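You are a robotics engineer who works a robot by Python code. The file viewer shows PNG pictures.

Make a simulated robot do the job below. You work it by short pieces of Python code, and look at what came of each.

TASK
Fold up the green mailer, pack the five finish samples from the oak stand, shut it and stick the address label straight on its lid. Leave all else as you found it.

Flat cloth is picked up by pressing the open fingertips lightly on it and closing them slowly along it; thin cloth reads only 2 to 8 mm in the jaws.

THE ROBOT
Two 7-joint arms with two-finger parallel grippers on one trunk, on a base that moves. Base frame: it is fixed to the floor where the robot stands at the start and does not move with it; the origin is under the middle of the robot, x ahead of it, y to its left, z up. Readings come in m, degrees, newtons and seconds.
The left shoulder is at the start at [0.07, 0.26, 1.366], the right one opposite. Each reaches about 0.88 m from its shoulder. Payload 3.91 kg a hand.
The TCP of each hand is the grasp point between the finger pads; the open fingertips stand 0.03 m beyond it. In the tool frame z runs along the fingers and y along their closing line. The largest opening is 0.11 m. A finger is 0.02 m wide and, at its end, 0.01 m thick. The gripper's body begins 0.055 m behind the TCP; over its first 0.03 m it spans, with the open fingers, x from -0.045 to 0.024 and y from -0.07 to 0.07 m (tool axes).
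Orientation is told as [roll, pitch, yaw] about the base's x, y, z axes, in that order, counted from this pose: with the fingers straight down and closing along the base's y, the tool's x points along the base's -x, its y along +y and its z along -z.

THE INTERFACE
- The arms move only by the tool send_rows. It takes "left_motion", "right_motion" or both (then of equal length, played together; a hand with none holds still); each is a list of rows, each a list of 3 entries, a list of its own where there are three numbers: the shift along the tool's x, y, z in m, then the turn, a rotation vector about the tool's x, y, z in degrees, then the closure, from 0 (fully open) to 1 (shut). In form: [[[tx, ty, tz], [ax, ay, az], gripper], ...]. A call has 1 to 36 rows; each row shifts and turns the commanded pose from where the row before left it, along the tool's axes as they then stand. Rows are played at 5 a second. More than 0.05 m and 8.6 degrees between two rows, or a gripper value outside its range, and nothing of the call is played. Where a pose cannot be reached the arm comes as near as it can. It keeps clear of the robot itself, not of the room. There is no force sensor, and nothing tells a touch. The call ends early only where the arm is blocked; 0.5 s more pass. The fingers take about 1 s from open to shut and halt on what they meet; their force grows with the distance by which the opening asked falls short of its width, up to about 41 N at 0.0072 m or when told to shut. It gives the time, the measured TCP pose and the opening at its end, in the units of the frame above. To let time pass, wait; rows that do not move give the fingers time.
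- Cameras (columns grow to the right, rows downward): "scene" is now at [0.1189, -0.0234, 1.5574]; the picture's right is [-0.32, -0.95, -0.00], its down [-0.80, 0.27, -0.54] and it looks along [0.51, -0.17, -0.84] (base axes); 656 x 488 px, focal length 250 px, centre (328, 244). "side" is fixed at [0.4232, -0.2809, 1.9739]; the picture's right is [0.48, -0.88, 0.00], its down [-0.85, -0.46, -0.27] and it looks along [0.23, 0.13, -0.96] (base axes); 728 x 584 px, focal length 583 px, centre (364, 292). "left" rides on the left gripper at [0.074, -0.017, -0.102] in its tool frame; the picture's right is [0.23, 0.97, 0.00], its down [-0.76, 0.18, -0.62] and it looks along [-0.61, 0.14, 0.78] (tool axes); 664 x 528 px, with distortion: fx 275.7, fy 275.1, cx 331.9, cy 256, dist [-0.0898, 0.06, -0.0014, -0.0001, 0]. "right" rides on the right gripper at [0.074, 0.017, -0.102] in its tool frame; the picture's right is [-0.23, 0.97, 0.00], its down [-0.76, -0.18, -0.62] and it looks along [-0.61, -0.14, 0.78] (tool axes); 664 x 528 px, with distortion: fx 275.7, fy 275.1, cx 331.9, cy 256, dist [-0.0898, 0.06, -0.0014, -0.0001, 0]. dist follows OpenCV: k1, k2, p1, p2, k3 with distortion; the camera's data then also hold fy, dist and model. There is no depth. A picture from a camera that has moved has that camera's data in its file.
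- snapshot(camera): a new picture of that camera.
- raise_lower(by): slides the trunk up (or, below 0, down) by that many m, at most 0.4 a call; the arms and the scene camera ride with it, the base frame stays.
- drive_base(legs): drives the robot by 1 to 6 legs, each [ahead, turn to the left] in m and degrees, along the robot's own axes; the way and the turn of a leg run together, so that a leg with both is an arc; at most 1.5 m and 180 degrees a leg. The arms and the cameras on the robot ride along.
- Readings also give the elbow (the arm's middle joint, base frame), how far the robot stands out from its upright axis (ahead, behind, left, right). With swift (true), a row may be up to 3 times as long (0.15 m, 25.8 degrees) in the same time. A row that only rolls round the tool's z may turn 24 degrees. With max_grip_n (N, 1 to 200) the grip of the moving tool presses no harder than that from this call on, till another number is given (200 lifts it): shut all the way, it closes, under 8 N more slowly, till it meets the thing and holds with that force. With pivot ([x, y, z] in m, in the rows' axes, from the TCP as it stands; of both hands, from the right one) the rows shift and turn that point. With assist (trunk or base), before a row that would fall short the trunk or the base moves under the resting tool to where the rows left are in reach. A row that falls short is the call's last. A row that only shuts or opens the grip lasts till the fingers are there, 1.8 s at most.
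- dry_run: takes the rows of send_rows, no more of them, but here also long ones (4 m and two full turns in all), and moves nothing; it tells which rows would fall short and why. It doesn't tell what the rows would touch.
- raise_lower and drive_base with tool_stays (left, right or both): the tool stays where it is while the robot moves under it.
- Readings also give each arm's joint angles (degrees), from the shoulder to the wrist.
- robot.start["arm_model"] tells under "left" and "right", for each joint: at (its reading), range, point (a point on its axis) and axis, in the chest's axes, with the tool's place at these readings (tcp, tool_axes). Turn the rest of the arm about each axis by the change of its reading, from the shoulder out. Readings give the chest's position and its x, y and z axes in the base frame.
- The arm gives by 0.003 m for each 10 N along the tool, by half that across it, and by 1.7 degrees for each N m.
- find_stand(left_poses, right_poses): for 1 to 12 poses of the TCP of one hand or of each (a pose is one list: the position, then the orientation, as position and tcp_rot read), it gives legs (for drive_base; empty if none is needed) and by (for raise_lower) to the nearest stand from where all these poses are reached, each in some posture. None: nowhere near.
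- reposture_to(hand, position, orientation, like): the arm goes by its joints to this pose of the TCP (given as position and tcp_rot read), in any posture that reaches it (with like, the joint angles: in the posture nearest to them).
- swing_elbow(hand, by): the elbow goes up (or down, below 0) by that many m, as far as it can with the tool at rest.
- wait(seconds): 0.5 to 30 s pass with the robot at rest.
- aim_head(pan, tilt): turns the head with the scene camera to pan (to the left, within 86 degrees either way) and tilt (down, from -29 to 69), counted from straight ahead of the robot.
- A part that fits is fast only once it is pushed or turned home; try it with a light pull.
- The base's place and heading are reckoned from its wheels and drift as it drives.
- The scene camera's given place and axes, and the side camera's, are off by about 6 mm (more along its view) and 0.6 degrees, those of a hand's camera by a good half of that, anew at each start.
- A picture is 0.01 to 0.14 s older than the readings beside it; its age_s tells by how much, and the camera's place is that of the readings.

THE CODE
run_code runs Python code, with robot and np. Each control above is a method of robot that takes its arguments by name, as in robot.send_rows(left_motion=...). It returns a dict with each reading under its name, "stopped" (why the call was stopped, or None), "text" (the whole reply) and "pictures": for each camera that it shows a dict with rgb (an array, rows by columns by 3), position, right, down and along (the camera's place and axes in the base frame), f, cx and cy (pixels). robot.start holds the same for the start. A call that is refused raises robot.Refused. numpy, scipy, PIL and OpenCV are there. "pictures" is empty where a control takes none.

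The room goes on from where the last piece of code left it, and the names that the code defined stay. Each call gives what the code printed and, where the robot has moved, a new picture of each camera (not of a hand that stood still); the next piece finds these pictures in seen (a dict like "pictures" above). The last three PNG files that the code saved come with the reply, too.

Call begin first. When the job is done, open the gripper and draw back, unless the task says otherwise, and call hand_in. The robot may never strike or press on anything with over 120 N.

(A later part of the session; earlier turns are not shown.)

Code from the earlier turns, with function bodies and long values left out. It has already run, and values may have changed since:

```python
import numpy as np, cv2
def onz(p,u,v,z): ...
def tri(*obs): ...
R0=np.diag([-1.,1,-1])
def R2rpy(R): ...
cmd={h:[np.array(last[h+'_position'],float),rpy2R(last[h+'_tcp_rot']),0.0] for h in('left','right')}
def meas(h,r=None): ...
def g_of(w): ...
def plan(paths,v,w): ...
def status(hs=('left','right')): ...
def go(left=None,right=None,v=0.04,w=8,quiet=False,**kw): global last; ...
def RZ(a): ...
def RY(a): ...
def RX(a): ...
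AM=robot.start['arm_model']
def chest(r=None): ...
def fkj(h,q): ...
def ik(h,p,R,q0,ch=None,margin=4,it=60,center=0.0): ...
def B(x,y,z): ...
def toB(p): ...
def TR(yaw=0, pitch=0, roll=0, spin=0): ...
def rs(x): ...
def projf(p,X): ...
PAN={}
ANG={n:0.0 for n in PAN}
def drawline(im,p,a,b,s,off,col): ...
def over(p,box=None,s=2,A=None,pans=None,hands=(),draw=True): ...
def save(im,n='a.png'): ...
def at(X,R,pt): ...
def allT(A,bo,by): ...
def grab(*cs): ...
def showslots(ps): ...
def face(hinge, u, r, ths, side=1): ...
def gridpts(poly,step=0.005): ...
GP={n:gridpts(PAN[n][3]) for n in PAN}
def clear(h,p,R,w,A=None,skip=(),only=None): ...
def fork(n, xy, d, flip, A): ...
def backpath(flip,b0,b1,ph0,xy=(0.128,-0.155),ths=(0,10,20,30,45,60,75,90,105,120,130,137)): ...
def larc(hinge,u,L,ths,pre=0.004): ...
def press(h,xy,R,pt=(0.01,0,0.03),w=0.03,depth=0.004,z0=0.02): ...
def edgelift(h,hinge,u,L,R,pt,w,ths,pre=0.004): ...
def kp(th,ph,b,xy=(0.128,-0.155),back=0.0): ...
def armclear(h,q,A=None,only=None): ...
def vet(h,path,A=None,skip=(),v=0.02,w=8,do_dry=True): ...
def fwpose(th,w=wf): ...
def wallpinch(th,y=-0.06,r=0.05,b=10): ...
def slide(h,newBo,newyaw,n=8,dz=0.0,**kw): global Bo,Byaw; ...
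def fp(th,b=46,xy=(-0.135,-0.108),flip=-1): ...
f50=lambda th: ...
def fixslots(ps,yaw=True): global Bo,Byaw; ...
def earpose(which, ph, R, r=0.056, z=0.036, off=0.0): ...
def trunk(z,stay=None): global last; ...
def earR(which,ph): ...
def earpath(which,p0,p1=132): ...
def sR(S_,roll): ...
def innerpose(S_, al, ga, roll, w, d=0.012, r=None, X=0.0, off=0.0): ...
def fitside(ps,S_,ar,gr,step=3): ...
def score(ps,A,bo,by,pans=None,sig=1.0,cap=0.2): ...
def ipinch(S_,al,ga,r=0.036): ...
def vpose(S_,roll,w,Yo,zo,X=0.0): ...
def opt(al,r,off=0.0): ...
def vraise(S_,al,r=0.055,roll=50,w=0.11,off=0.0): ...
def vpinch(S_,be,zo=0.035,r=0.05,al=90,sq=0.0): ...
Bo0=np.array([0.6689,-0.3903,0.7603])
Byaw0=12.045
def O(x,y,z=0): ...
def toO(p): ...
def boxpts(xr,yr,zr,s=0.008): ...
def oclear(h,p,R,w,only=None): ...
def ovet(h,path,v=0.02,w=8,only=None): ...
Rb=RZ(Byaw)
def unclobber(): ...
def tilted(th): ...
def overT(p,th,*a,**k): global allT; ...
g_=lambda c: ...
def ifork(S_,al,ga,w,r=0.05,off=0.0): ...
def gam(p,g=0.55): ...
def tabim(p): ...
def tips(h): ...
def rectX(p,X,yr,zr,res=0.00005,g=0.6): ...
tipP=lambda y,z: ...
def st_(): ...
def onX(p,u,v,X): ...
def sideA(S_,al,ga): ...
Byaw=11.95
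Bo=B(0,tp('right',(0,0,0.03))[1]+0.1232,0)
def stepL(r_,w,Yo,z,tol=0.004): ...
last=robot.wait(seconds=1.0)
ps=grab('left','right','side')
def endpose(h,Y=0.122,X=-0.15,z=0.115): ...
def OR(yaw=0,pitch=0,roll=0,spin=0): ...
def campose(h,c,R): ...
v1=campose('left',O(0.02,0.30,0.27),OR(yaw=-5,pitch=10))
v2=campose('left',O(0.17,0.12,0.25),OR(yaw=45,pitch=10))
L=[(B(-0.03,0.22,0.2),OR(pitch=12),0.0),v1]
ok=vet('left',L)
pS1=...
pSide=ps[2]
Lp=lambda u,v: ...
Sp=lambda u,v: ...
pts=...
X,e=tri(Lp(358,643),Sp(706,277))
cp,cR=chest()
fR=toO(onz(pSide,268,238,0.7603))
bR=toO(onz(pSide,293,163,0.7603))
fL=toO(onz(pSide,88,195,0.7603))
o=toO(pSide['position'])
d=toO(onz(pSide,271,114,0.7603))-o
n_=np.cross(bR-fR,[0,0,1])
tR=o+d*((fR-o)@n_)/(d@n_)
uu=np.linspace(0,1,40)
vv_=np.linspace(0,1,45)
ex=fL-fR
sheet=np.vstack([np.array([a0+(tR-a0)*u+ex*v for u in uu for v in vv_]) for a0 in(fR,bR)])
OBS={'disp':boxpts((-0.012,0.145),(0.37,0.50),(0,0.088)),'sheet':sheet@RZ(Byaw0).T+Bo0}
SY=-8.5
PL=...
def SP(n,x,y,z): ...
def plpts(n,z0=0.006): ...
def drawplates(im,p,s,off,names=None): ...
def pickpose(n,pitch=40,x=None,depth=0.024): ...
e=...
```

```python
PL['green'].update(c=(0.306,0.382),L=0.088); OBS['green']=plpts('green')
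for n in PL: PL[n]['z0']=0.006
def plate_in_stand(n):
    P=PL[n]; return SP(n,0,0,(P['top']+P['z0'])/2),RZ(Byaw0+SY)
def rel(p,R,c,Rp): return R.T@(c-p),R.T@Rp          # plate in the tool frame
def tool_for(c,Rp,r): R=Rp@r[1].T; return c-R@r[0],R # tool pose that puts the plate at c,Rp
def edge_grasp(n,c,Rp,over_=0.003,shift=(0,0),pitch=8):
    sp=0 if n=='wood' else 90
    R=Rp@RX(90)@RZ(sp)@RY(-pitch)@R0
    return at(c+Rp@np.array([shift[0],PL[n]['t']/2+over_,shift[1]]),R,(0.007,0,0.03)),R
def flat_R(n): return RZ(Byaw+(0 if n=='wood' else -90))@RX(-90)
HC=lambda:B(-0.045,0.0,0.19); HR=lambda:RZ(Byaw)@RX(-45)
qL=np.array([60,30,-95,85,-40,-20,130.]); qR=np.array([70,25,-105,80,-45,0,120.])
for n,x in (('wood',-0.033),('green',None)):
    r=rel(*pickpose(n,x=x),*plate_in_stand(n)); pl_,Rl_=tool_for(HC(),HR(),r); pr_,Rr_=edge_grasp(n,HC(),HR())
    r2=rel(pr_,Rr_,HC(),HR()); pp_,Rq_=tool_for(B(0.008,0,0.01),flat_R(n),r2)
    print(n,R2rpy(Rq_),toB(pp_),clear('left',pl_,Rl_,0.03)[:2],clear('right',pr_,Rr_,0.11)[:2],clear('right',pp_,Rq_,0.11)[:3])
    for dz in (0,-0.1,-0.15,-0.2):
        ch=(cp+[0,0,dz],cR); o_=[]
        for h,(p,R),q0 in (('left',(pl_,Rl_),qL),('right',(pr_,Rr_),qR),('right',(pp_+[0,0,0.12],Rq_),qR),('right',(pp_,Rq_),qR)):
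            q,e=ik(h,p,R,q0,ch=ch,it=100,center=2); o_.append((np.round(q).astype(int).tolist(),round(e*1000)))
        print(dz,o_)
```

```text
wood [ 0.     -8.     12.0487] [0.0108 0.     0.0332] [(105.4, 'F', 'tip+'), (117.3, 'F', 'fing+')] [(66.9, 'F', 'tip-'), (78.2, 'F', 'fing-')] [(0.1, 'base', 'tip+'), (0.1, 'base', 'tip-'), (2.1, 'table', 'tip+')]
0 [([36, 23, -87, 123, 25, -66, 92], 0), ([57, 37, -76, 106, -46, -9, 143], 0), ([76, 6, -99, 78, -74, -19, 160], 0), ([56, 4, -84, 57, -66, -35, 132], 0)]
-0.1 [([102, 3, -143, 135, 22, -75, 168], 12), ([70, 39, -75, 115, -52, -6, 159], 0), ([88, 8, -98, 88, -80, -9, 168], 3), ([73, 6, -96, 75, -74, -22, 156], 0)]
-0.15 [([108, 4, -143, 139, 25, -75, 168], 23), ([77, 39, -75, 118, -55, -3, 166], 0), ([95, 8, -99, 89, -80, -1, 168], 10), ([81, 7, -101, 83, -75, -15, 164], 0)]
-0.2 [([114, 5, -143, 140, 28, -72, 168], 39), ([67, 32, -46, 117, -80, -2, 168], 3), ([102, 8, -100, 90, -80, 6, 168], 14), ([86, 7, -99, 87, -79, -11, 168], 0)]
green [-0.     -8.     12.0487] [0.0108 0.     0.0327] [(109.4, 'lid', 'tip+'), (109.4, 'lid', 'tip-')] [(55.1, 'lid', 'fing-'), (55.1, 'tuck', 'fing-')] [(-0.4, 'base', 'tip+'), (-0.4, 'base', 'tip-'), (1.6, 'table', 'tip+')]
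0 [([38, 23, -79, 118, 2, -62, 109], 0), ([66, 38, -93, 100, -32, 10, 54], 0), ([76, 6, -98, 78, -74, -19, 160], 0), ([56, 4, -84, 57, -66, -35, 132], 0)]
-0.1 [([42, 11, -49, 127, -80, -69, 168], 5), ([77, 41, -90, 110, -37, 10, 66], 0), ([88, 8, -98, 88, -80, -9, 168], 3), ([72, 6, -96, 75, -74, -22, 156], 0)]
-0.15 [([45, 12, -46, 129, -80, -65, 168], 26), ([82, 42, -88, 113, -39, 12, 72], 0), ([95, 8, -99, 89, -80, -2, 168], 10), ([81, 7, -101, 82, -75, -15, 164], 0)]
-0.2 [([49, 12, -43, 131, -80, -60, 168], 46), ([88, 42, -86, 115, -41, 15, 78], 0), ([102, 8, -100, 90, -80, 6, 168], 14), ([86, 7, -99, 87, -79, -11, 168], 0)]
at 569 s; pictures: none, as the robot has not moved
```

```python
PARKR=lambda:(B(-0.10,-0.36,0.32),TR(roll=35,pitch=15),0.0)
HOV=lambda:(O(0.08,0.33,0.23),OR(yaw=SY,pitch=40))
print(vet('right',[PARKR()]),vet('left',[HOV()+(g_of(0.032),)])); ovet('left',[HOV()])
go(left=[HOV()+(g_of(0.032),)],right=[PARKR()],v=0.04)
ZHI=last['chest position'][2]; ZLO=ZHI-0.2; print(ZHI)
trunk(ZLO,stay='left'); status()
XS={'wood':-0.033}
p,R=pickpose('wood',x=XS['wood'])
L=[(p-R[:,2]*0.09+[0,0,0.02],R),(p-R[:,2]*0.05,R)]
ok=vet('left',L+[(p,R)]); ovet('left',L+[(p,R)],only=[k for k in OBS if k!='wood'])
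if ok:
    go(left=L,v=0.03); pS2=grab('left')
    save(drawplates(over(gam(pS2,0.7),(180,60,500,330),3.5,draw=False,hands=('left',)),pS2,3.5,(180,60)),'b.png')
```

```text
right n 14 ik 0.0 [ 77.  82. -81. 111. -57.  22. 117.] clear (71.2, 'oR', 'tip+', 0) arm (141, 'tuck', 'j6', 0)
every row is in reach
left n 4 ik 0.0 [ 75.  53. -95. 103. -39. -36. 116.] clear (118.4, 'dL', 'fing-', 0) arm (185, 'dL', 'j6', 0)
every row is in reach
True True
obstacles (74.5, 'disp', 'tip+', 0)
left p [ 0.6755 -0.0502  0.9913] rpy [  0.2 -39.9   3.8] w 0.032 err mm [-2.8  0.7  1. ] deg 0.4 q [78.6, 52.5, -101.5, 103.8, -36.6, -35.8, 118.6]
right p [ 0.642  -0.8134  1.0841] rpy [ 35.2 -15.1  12. ] w 0.1101 err mm [ 1.  -1.4  3.8] deg 0.2 q [88.0, 82.5, -94.8, 111.1, -54.6, 22.2, 117.4]
1.3335
None [0.1354, -0.4827, 1.1323]
left p [ 0.676  -0.0505  0.9916] rpy [ -0.  -39.8   4. ] w 0.032 err mm [-2.3  0.4  1.3] deg 0.5 q [103.9, 52.9, -94.6, 111.6, -67.6, -20.9, 138.8]
right p [ 0.6433 -0.8126  0.8824] rpy [ 35.  -15.1  12. ] w 0.1101 err mm [0. 0. 0.] deg 0.0 q [90.2, 82.3, -96.8, 110.9, -54.7, 22.4, 117.6]
left n 15 ik 0.0 [ 83.  38. -88.  47. -44.  -4.  90.] clear (73.6, 'table', 'tip+', 14) arm (183, 'table', 'j6', 14)
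every row is in reach
obstacles (10.3, 'green', 'fing-', 14)
left p [0.7978 0.0855 0.9007] rpy [  0.5 -39.5   3.3] w 0.032 err mm [-1.2  0.2 -0.9] deg 0.6 q [90.9, 45.2, -98.0, 63.8, -45.0, -4.8, 101.4]
at 576 s; pictures: scene, right, left, side, b.png
```

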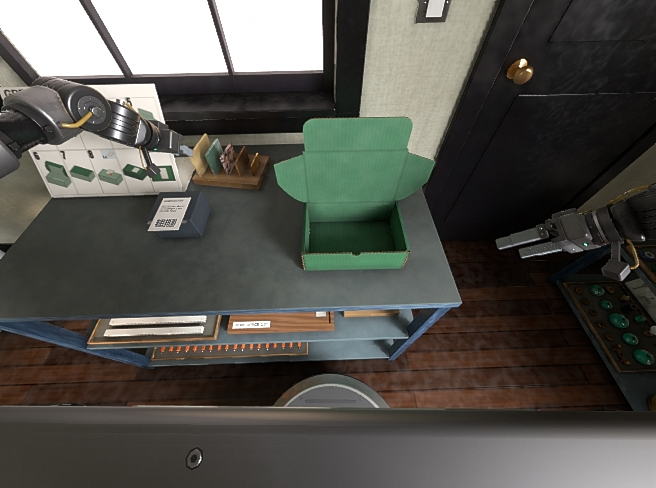

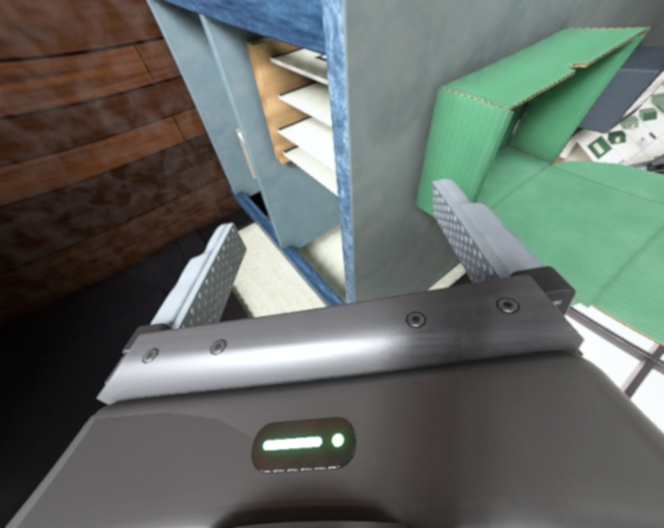

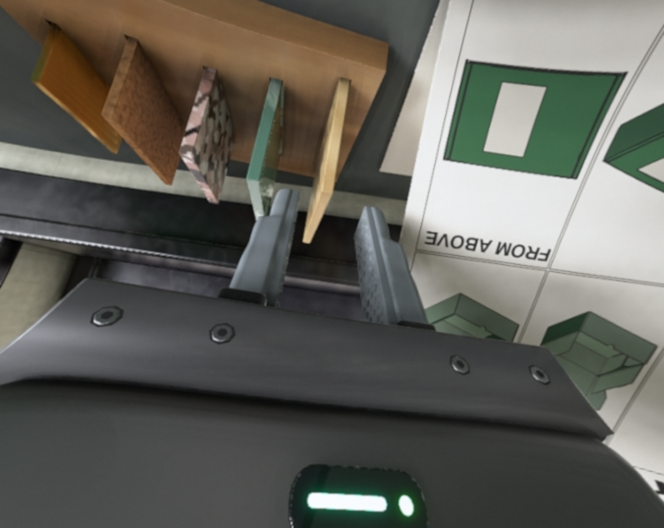

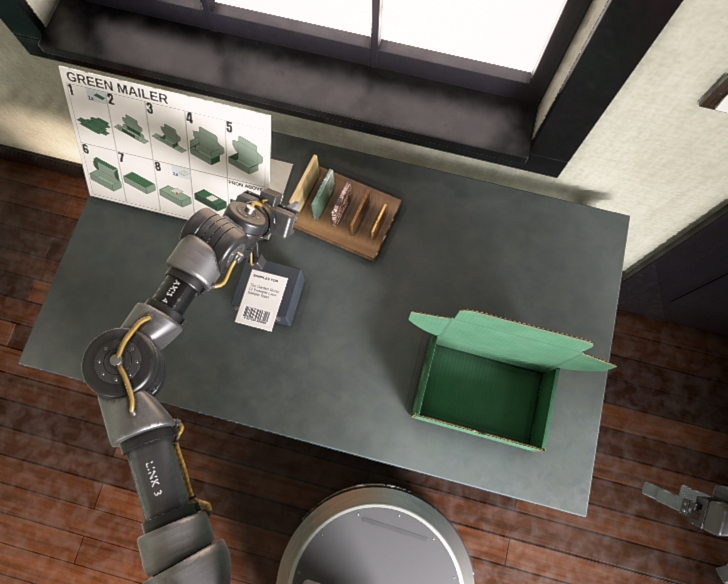

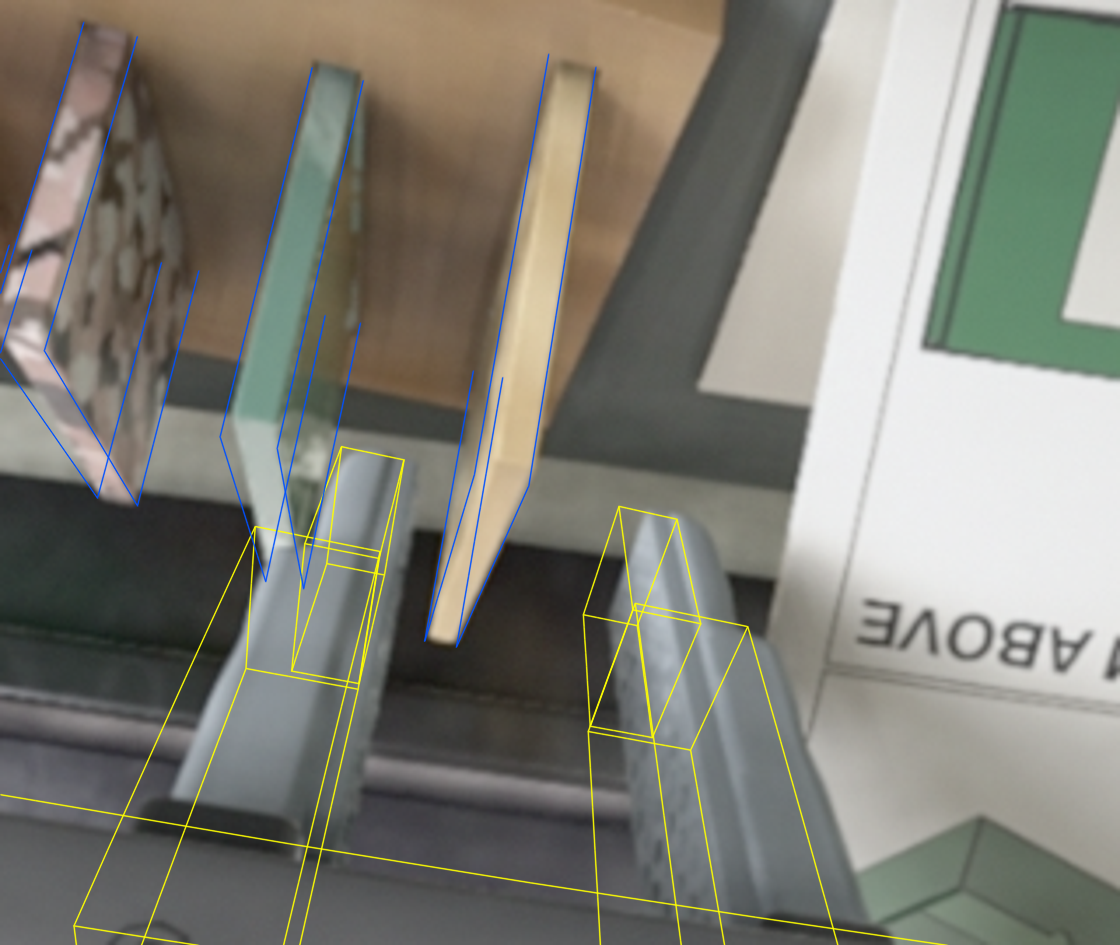

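```python
REL={}
def grip_lift(n,dy=-0.001):
    p,R=pickpose(n,x=XS.get(n)); p=p+RZ(Byaw0+SY)@[0,dy,0]
    go(left=[(p,R)],v=0.012,quiet=True)
    go(left=[(None,None,1.0)],max_grip_n=25); w=last['left_gripper_width']; assert 0.002<w<0.014
    c,Rp=plate_in_stand(n); r=rel(*meas('left'),c,Rp); r[0][1]=0; Rn=rel(p,R,c,Rp)[1]; REL[n]=(r[0],Rn); PL[n]['t']=w+0.0003
    go(left=[(p+[0,0,0.02],R)],v=0.006,quiet=True)
    go(left=[(p+[0,0,0.045],R)],v=0.015)
    return p,R
p,R=grip_lift('wood')
ps=grab('left','right','side')
save(over(gam(ps[0],0.7),(100,0,500,330),2.5,draw=False),'b.png'); save(over(gam(ps[2],0.7),(230,130,420,280),5,draw=False),'a.png')
```

```text
left p [0.8292 0.0866 0.8641] rpy [  0.4 -39.5   3.3] w 0.0062 err mm [-2.   0.3  0.8] deg 0.6 q [86.6, 37.8, -98.5, 49.5, -40.8, 0.2, 96.9]
left p [0.83   0.0858 0.9084] rpy [  0.5 -39.5   3.4] w 0.0061 err mm [-1.2 -0.5  0.1] deg 0.7 q [92.4, 38.6, -100.6, 52.1, -44.8, 0.9, 99.5]
at 582 s; pictures: scene, left, side, b.png, a.png
```

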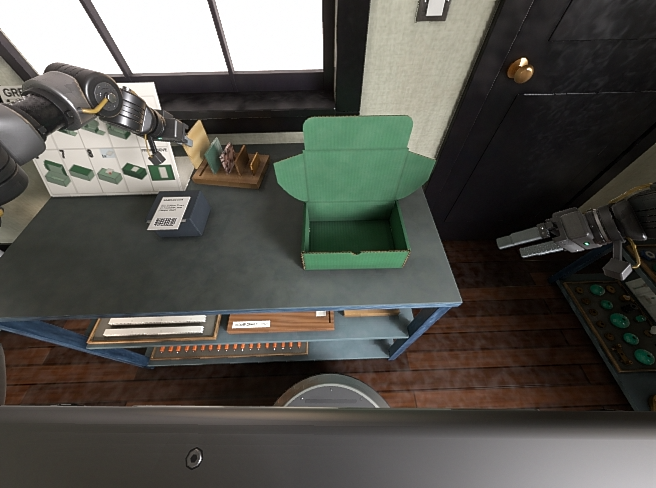

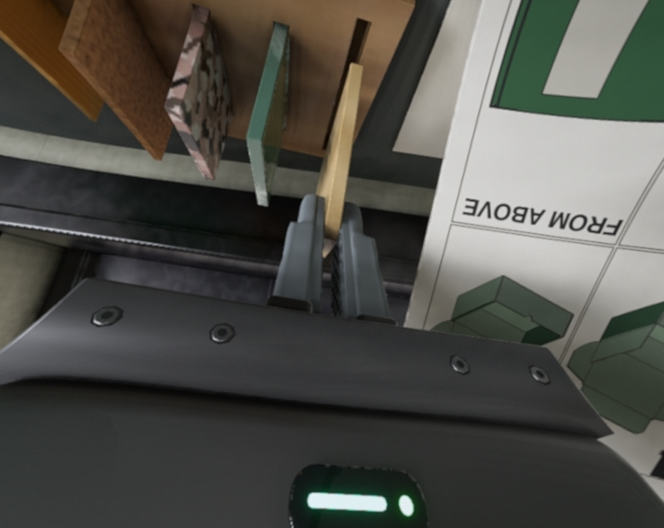

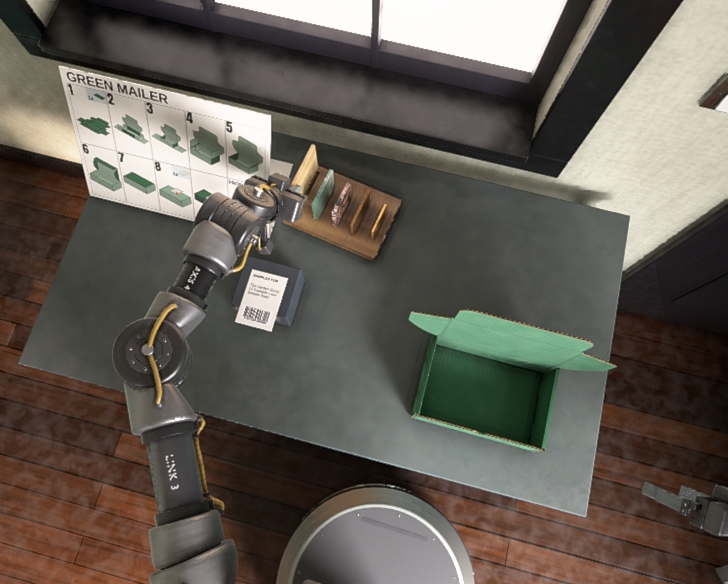

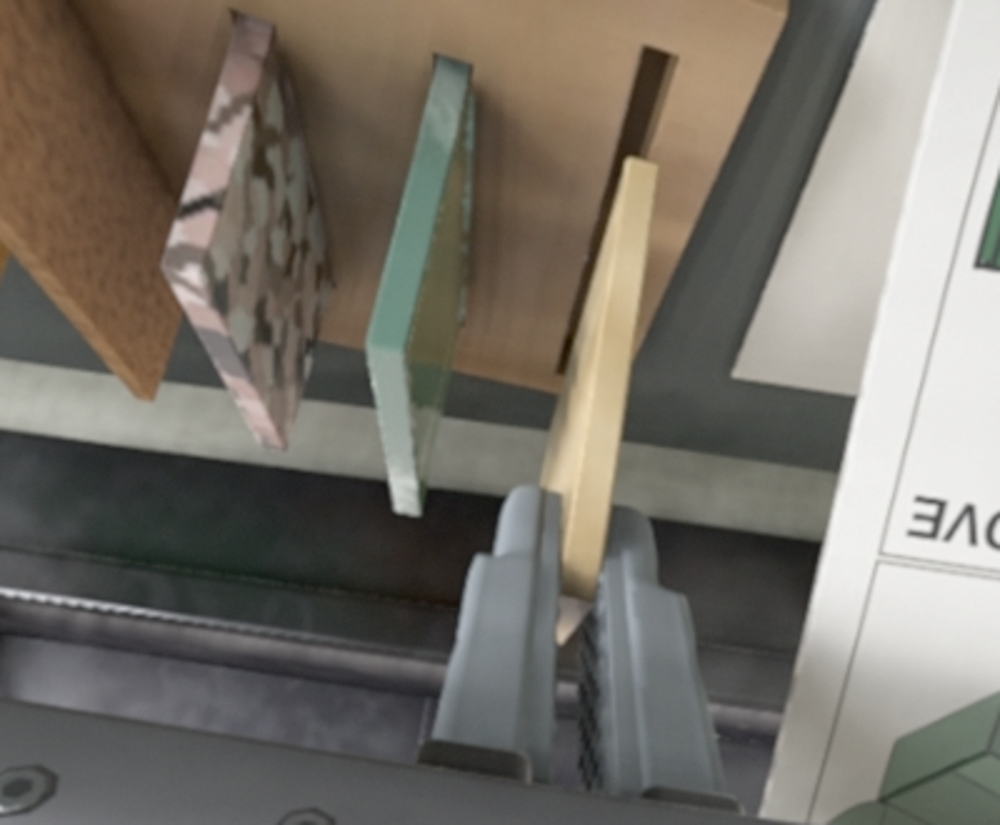

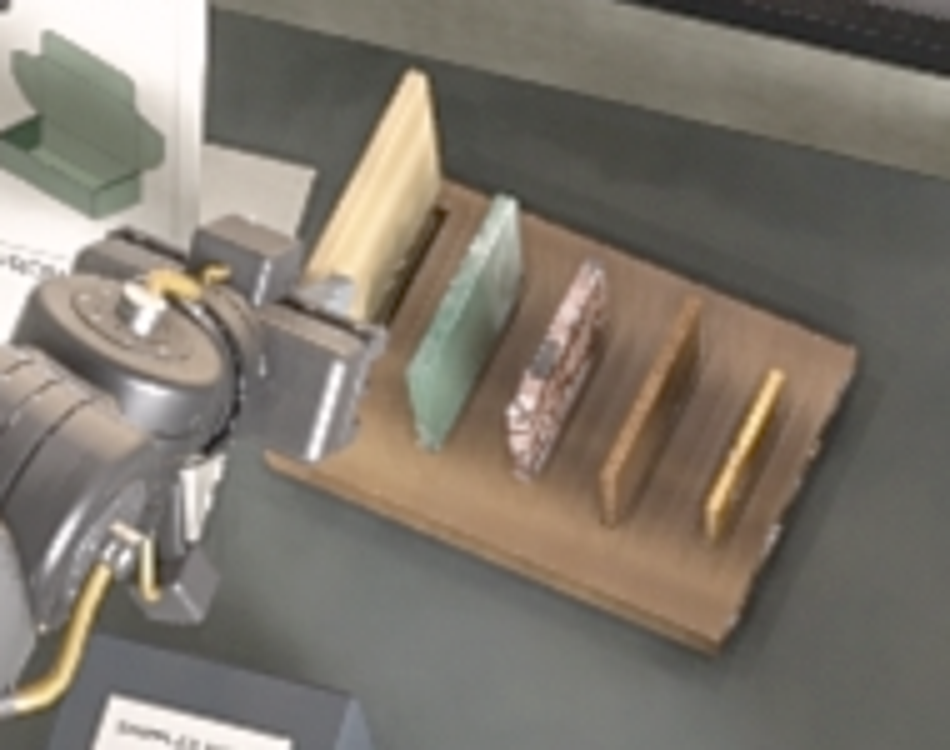

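```python
from scipy.spatial import cKDTree
def dims(n): P=PL[n]; return P['L'],P['t'],P['top']-P['z0']
def platepts(n,c,Rp):
    L_,t,H=dims(n); return np.array([[x,0,z] for x in np.linspace(-L_/2,L_/2,10) for z in np.linspace(-H/2,H/2,10)])@Rp.T+c
def held(h,r,pose=None):
    p,R=pose or meas(h); return p+R@r[0],R@r[1]
def pvet(h,n,r,path,obs=('disp','sheet')):
    TT=allT(ANG,Bo,Byaw); tree=cKDTree(np.vstack([GP[k]@TT[k][0].T+TT[k][1] for k in PAN]+[OBS[k] for k in obs]))
    d=[tree.query(platepts(n,*held(h,r,x[:2])))[0].min() for x in plan({h:path},0.02,8)[h]]; print('plate clearance',round(min(d)*1000,1),int(np.argmin(d)),len(d)); return min(d)
def drawplate(im,p,n,c,Rp,s,off):
    L_,t,H=dims(n); Q=[c+Rp@np.array([x*L_/2,-t/2,z*H/2]) for x,z in((-1,-1),(1,-1),(1,1),(-1,1))]
    for i in range(4): drawline(im,p,Q[i],Q[(i+1)%4],s,np.array(off),(0,80,255))
    return im
def rectP(p,c,Rp,t,half=0.075,res=0.0002,g=0.75):
    a=np.arange(-half,half,res); XX,ZZ=np.meshgrid(a,-a); P=np.stack([XX,np.full_like(XX,-t/2),ZZ],-1).reshape(-1,3)@Rp.T+c
    uv=projf(p,P).astype(np.float32).reshape(*XX.shape,2); im=cv2.remap(gam(p,g)['rgb'],uv[...,0],uv[...,1],cv2.INTER_CUBIC)
    for v in range(-70,71,10):
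        x=int((v/1000+half)/res); cv2.line(im,(x,0),(x,10),(255,0,0),1); cv2.putText(im,str(v),(x-10,22),0,0.4,(255,0,0),1); cv2.line(im,(0,x),(10,x),(255,0,0),1); cv2.putText(im,str(-v),(12,x+4),0,0.4,(255,0,0),1)
    return im
def rectPl(p,n,c,Rp):
    L_,t,H=dims(n); im=rectP(p,c,Rp,t); f_=lambda x,z:(int((x+0.075)/0.0002),int((0.075-z)/0.0002)); cv2.rectangle(im,f_(-L_/2,H/2),f_(L_/2,-H/2),(0,80,255),1); return im
def carry(n,left_in):
    p,R=cmd['left'][:2]; up=max([PL[k]['top'] for k in left_in]+[0.03])+0.012-0.045
    L=[(p+[0,0,max(up,0.02)],R),HOV()]
    pvet('left',n,REL[n],L,obs=['disp','sheet']+left_in); ovet('left',L,only=['disp','sheet']+left_in); assert vet('left',L)
    go(left=L,v=0.025,quiet=True); trunk(ZHI,stay='left')
    ph=tool_for(HC(),HR(),REL[n]); L=[(O(-0.07,0.25,0.25),OR(yaw=-15,pitch=35,roll=-15)),ph]
    pvet('left',n,REL[n],L); assert vet('left',L)
    go(left=L,v=0.03)
    pr_,Rr_=edge_grasp(n,HC(),HR()); Rr=[(pr_-Rr_[:,2]*0.12+[0,0,0.02],Rr_,0.0),(pr_-Rr_[:,2]*0.055,Rr_,0.0)]
    assert vet('right',Rr); go(right=Rr,v=0.04)
    pr,psd=grab('right','side'); c,Rp=held('left',REL[n])
    save(np.hstack([rectPl(pr,n,c,Rp),rectPl(psd,n,c,Rp)]),'a.png')
carry('wood',['green','terr','cork','brass'])
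```

```text
plate clearance 22.2 6 15
obstacles (42.2, 'sheet', 'fing+', 0)
left n 15 ik 0.0 [101.  53. -90. 111. -70. -21. 138.] clear (135.1, 'table', 'tip+', 0) arm (225, 'dL', 'j6', 14)
every row is in reach
None [0.1355, -0.4834, 1.3312]
plate clearance 44.1 11 23
left n 23 ik 0.0 [ 26.  21. -76. 124.  21. -65.  83.] clear (116.3, 'F', 'tip+', 22) arm (173, 'table', 'elb', 22)
every row is in reach
left p [ 0.5557 -0.4262  0.9848] rpy [-52.  -27.   42.5] w 0.0061 err mm [-3.3  0.2  0.3] deg 0.5 q [40.2, 22.6, -94.7, 124.4, 32.8, -67.2, 90.4]
right n 19 ik 0.0 [ 63.  45. -79. 113. -46.  -5. 148.] clear (93.0, 'tuck', 'block', 18) arm (129, 'tuck', 'j6', 18)
every row is in reach
right p [ 0.6257 -0.5017  1.006 ] rpy [45.3 -5.5  6.7] w 0.1101 err mm [-0.8  2.3 -0.1] deg 0.4 q [74.3, 44.4, -96.6, 113.2, -33.8, -3.1, 151.0]
at 594 s; pictures: scene, right, left, side, a.png
```

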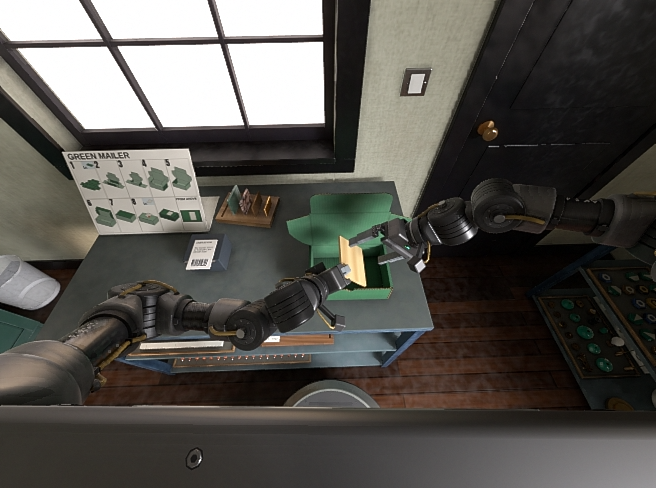

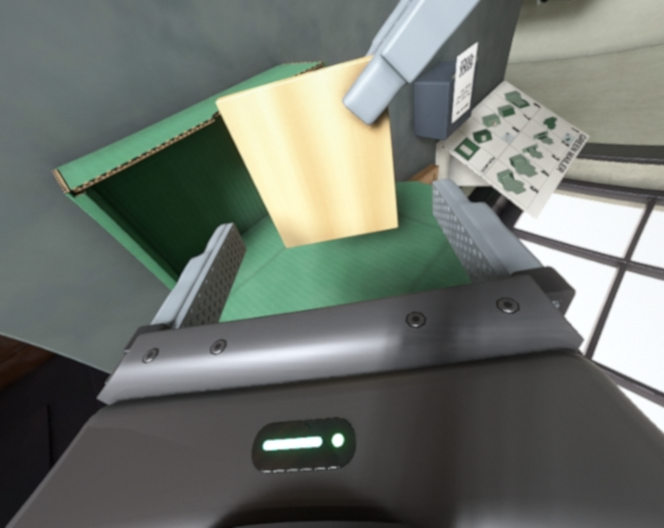

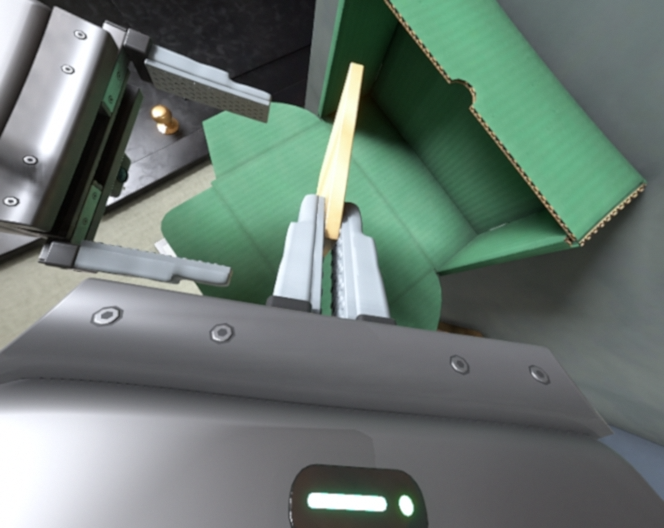

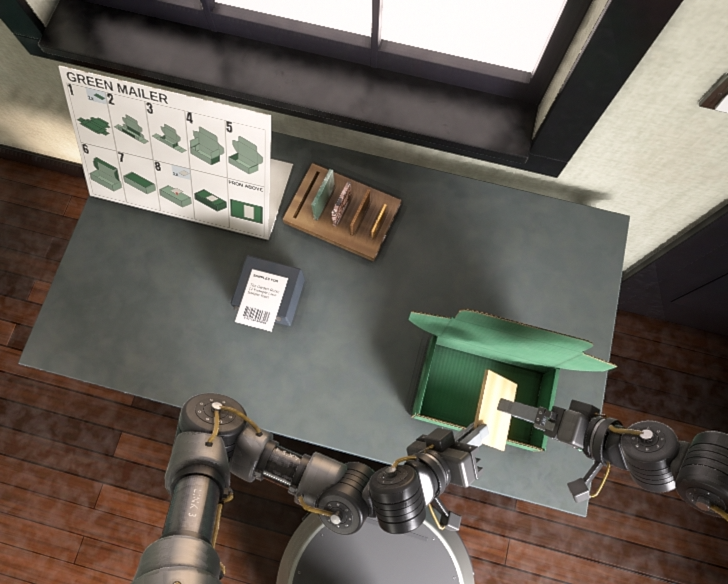

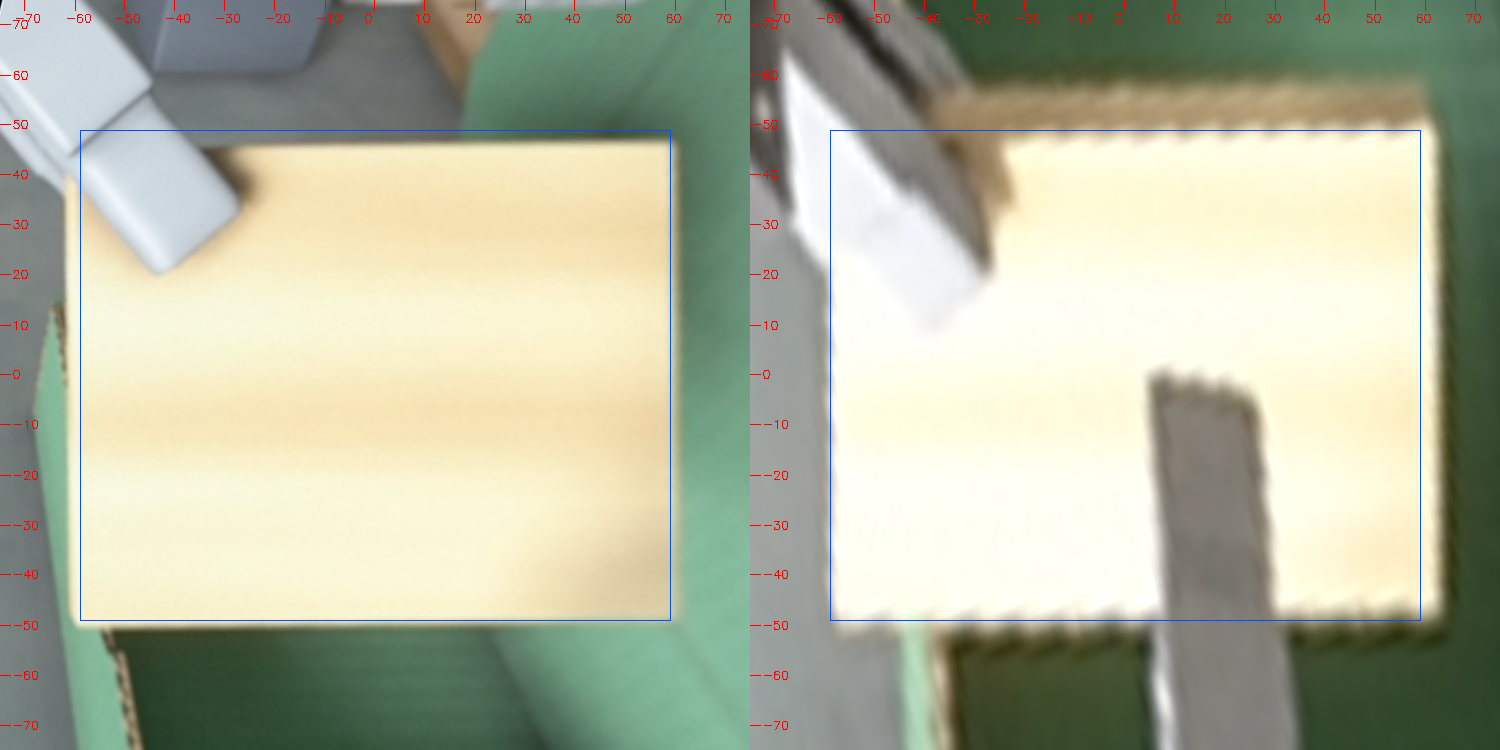

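```python
REL2={}
def take(n,shift,L_,H,over_=0.003):
    c,Rp=held('left',REL[n]); c=c+Rp@np.array([shift[0],0,shift[1]]); PL[n]['L']=L_; PL[n]['z0']=PL[n]['top']-H
    pr_,Rr_=edge_grasp(n,c,Rp,over_); span=H if n=='wood' else L_
    go(right=[(pr_-Rr_[:,2]*0.02,Rr_,g_of(min(0.11,span+0.024))),(pr_,Rr_)],v=0.012,quiet=True)
    e=pr_-meas('right')[0]
    if np.linalg.norm(e)>0.0012: go(right=[(pr_+e*0.8,Rr_)],v=0.004,quiet=True)
    print('tip in plate frame',np.round(Rp.T@(meas('right')[0]+meas('right')[1]@[0.007,0,0.03]-c),4))
    go(right=[(None,None,1.0)],max_grip_n=25); w=last['right_gripper_width']; assert abs(w-span)<0.006,(w,span)
    r=rel(*meas('right'),c,Rp); r[0][1]=0; REL2[n]=(r[0],rel(pr_,Rr_,c,Rp)[1])
    go(left=[(None,None,g_of(0.032))],quiet=True,max_grip_n=200)
    p,R=cmd['left'][:2]; L=[(p-R[:,2]*0.045,R),(B(-0.10,0.17,0.26),OR(yaw=-20,pitch=35,roll=-20))]
    assert vet('left',L); go(left=L,v=0.025)
    pr,pl=grab('right','left'); c,Rp=held('right',REL2[n])
    save(np.hstack([drawplate(over(gam(pr,0.75),(130,0,530,330),2,draw=False),pr,n,c,Rp,2,(130,0)),drawplate(over(gam(pl,0.75),(50,30,450,360),2,draw=False),pl,n,c,Rp,2,(50,30))]),'a.png')
take('wood',(-0.0005,-0.002),0.122,0.0965)
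```

```text
tip in plate frame [-0.0022  0.0042 -0.0002]
right p [ 0.6219 -0.468   0.9649] rpy [45.7 -5.5  6.6] w 0.0939 err mm [-1.1 -0.4 -1.4] deg 0.3 q [69.1, 38.5, -96.9, 107.7, -30.7, -5.9, 147.9]
left n 9 ik 0.0 [  89.   38. -118.  135.  -30.  -43.  137.] clear (114.1, 'F', 'tip+', 0) arm (174, 'table', 'elb', 2)
every row is in reach
left p [ 0.5276 -0.2953  1.0221] rpy [-19.9 -34.5  -8.1] w 0.0325 err mm [-2.7 -1.7  1.8] deg 0.5 q [94.4, 35.5, -126.5, 135.7, -23.2, -42.5, 137.3]
at 601 s; pictures: scene, right, left, side, a.png
```

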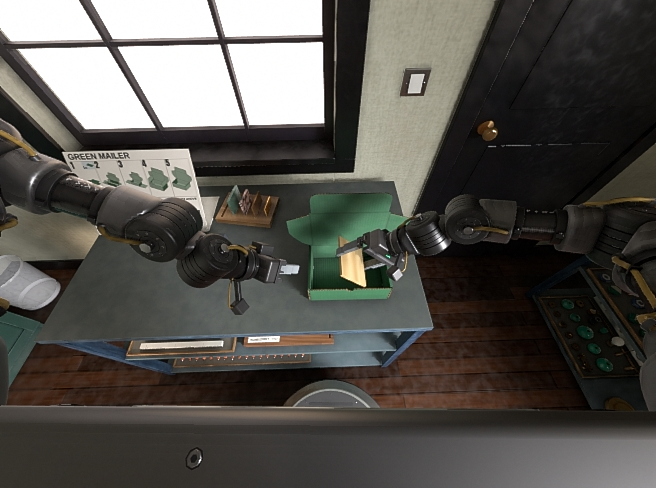

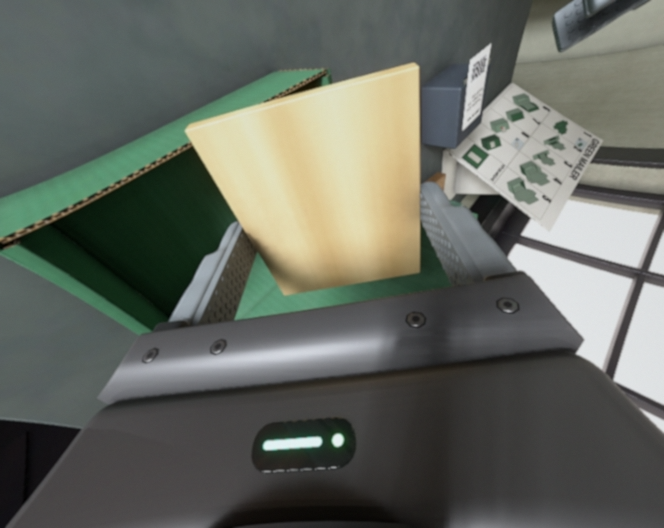

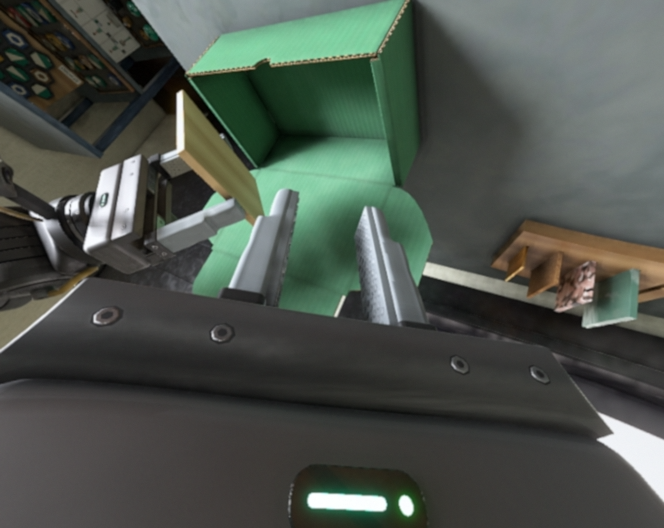

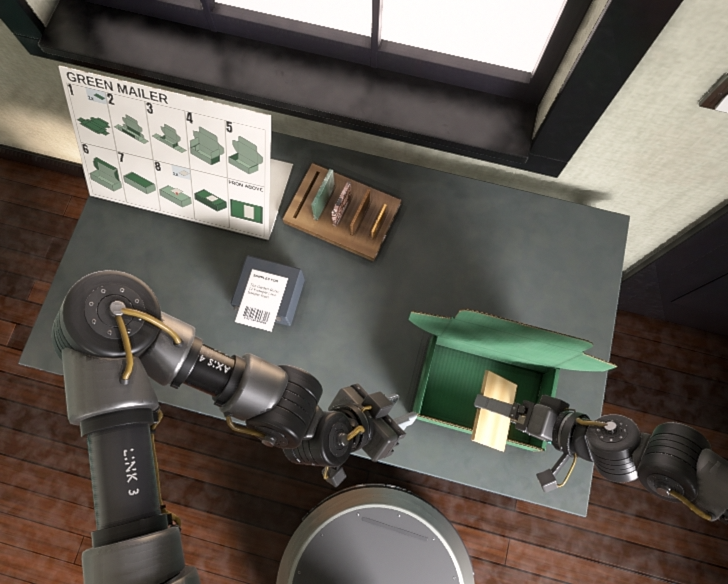

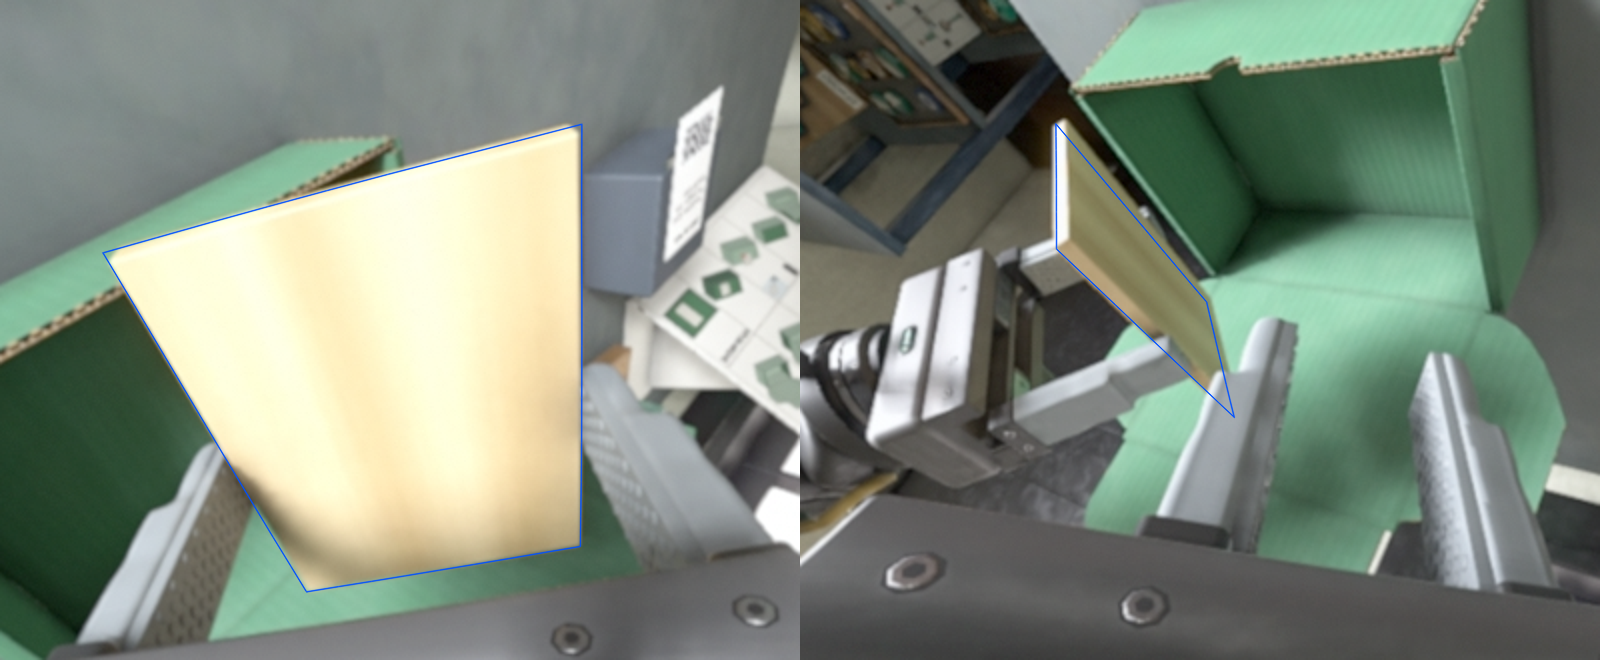

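```python
PL['wood'].update(L=0.119,z0=PL['wood']['top']-0.094)
PILE=[0.0025]
def place(n,xy=(0.008,0.0)):
    t=PL[n]['t']; r=REL2[n]; P_=lambda z,dx=0:tool_for(B(xy[0]+dx,xy[1],z+t/2),flat_R(n),r)
    path=[P_(0.14,-0.012),P_(0.09,-0.004),P_(PILE[-1]+0.016)]
    pvet('right',n,r,path); assert vet('right',path)
    go(right=path,v=0.025,quiet=True)
    z=PILE[-1]+0.008
    while z>PILE[-1]-0.005:
        go(right=[P_(z)],v=0.004,quiet=True); zm=toB(held('right',r)[0])[2]-t/2; print('cmd',round(z,4),'plate bottom',round(zm,4))
        if zm-z>0.0025 or z<PILE[-1]-0.001: break
        z-=0.003
    w=last['right_gripper_width']
    go(right=[(cmd['right'][0]+[0,0,max(0,zm-z-0.0005)],None)],v=0.004,quiet=True)
    go(right=[(None,None,g_of(min(0.11,w+0.016)))],quiet=True,max_grip_n=200)
    p,R=cmd['right'][:2]; go(right=[(p+[0,0,0.025],R),(p+Rb@[-0.012,0,0.12],R,0.0)],v=0.02)
    PILE.append(PILE[-1]+t)
    pr=grab('right'); im=over(gam(pr,0.7),(130,0,560,330),2.2,draw=False); save(drawplate(im,pr,n,B(*xy,PILE[-1]-t/2),flat_R(n),2.2,(130,0)),'a.png')
Rb=RZ(Byaw)
place('wood')
```

```text
plate clearance 13.8 12 13
right n 13 ik 0.0 [ 62.   4. -95.  62. -65. -27. 142.] clear (13.0, 'base', 'tip+', 12) arm (18, 'tuck', 'j5', 12)
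every row is in reach
cmd 0.0105 plate bottom 0.0101
cmd 0.0075 plate bottom 0.0075
cmd 0.0045 plate bottom 0.0058
cmd 0.0015 plate bottom 0.0056
right p [ 0.6609 -0.4386  0.9144] rpy [-0.1 -8.  12.3] w 0.11 err mm [-0.3  0.9  0.9] deg 0.3 q [79.7, 6.0, -106.1, 83.7, -69.8, -15.9, 165.8]
at 609 s; pictures: scene, right, side, a.png
```

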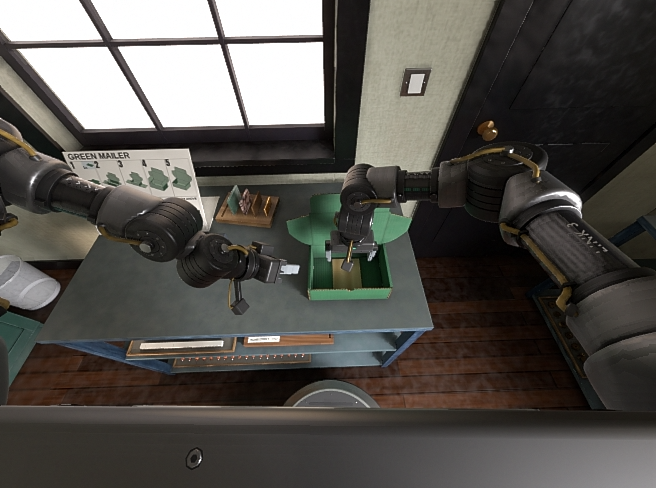

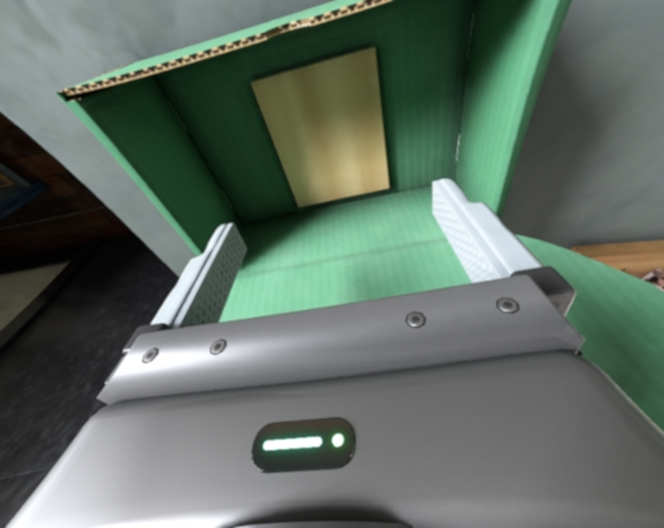

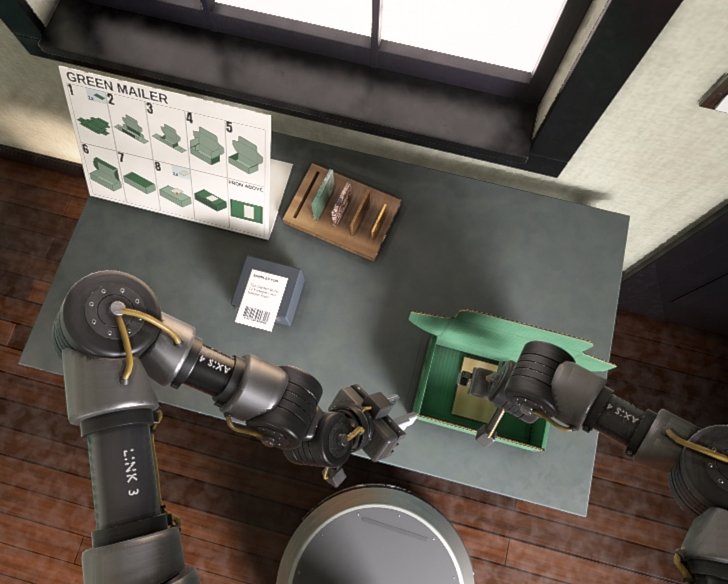

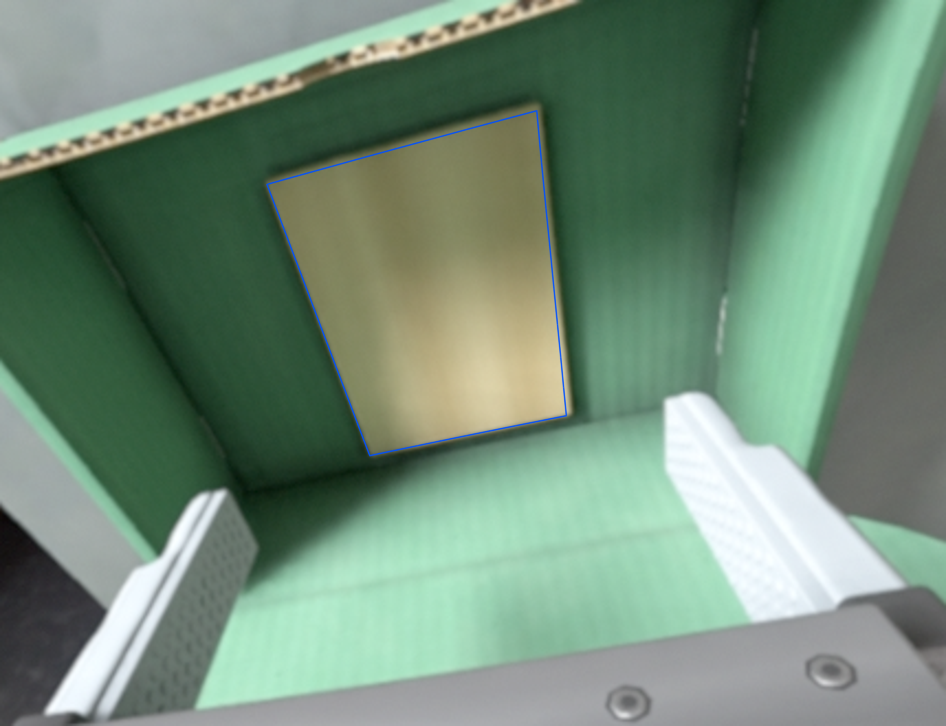

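```python
PL['green'].update(top=0.0945,t=0.008,c=(0.3055,0.3828)); OBS['green']=plpts('green'); del OBS['wood']
def approach(n):
    Rr=[(B(-0.04,-0.16,0.24),TR(roll=20,pitch=12),0.0),PARKR()]; L=[(O(-0.05,0.25,0.25),OR(yaw=-15,pitch=35,roll=-10),g_of(0.032)),HOV()]
    assert vet('right',Rr) and vet('left',L); ovet('left',L)
    go(left=L,right=Rr,v=0.04,quiet=True); trunk(ZLO,stay='left')
    p,R=pickpose(n,x=XS.get(n)); L=[(p-R[:,2]*0.09+[0,0,0.02],R),(p-R[:,2]*0.05,R)]
    ovet('left',L+[(p,R)],only=[k for k in OBS if k!=n]); assert vet('left',L+[(p,R)])
    go(left=L,v=0.03); pS=grab('left')
    save(drawplates(over(gam(pS,0.7),(180,40,460,310),3.5,draw=False,hands=('left',)),pS,3.5,(180,40),[k for k in PL if k in OBS]),'b.png')
approach('green')
```

```text
right n 22 ik 0.0 [ 77.  82. -82. 111. -57.  22. 117.] clear (49.7, 'lid', 'block', 0) arm (57, 'tuck', 'j6', 0)
every row is in reach
left n 16 ik 0.0 [ 71.  53. -89. 103. -42. -37. 115.] clear (120.5, 'dL', 'tip-', 9) arm (225, 'dL', 'j6', 15)
every row is in reach
obstacles (113.9, 'disp', 'tip+', 15)
None [0.1355, -0.4829, 1.1347]
obstacles (8.8, 'terr', 'fing-', 14)
left n 15 ik 0.0 [ 83.  25. -92.  30. -42.   2.  89.] clear (64.1, 'table', 'tip+', 14) arm (174, 'table', 'j6', 14)
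every row is in reach
left p [0.8414 0.0457 0.8904] rpy [  0.  -39.7   3.5] w 0.0325 err mm [-3.1  0.6 -1.7] deg 0.3 q [95.6, 34.5, -116.4, 56.5, -34.9, 2.6, 112.9]
at 619 s; pictures: scene, right, left, side, b.png
```

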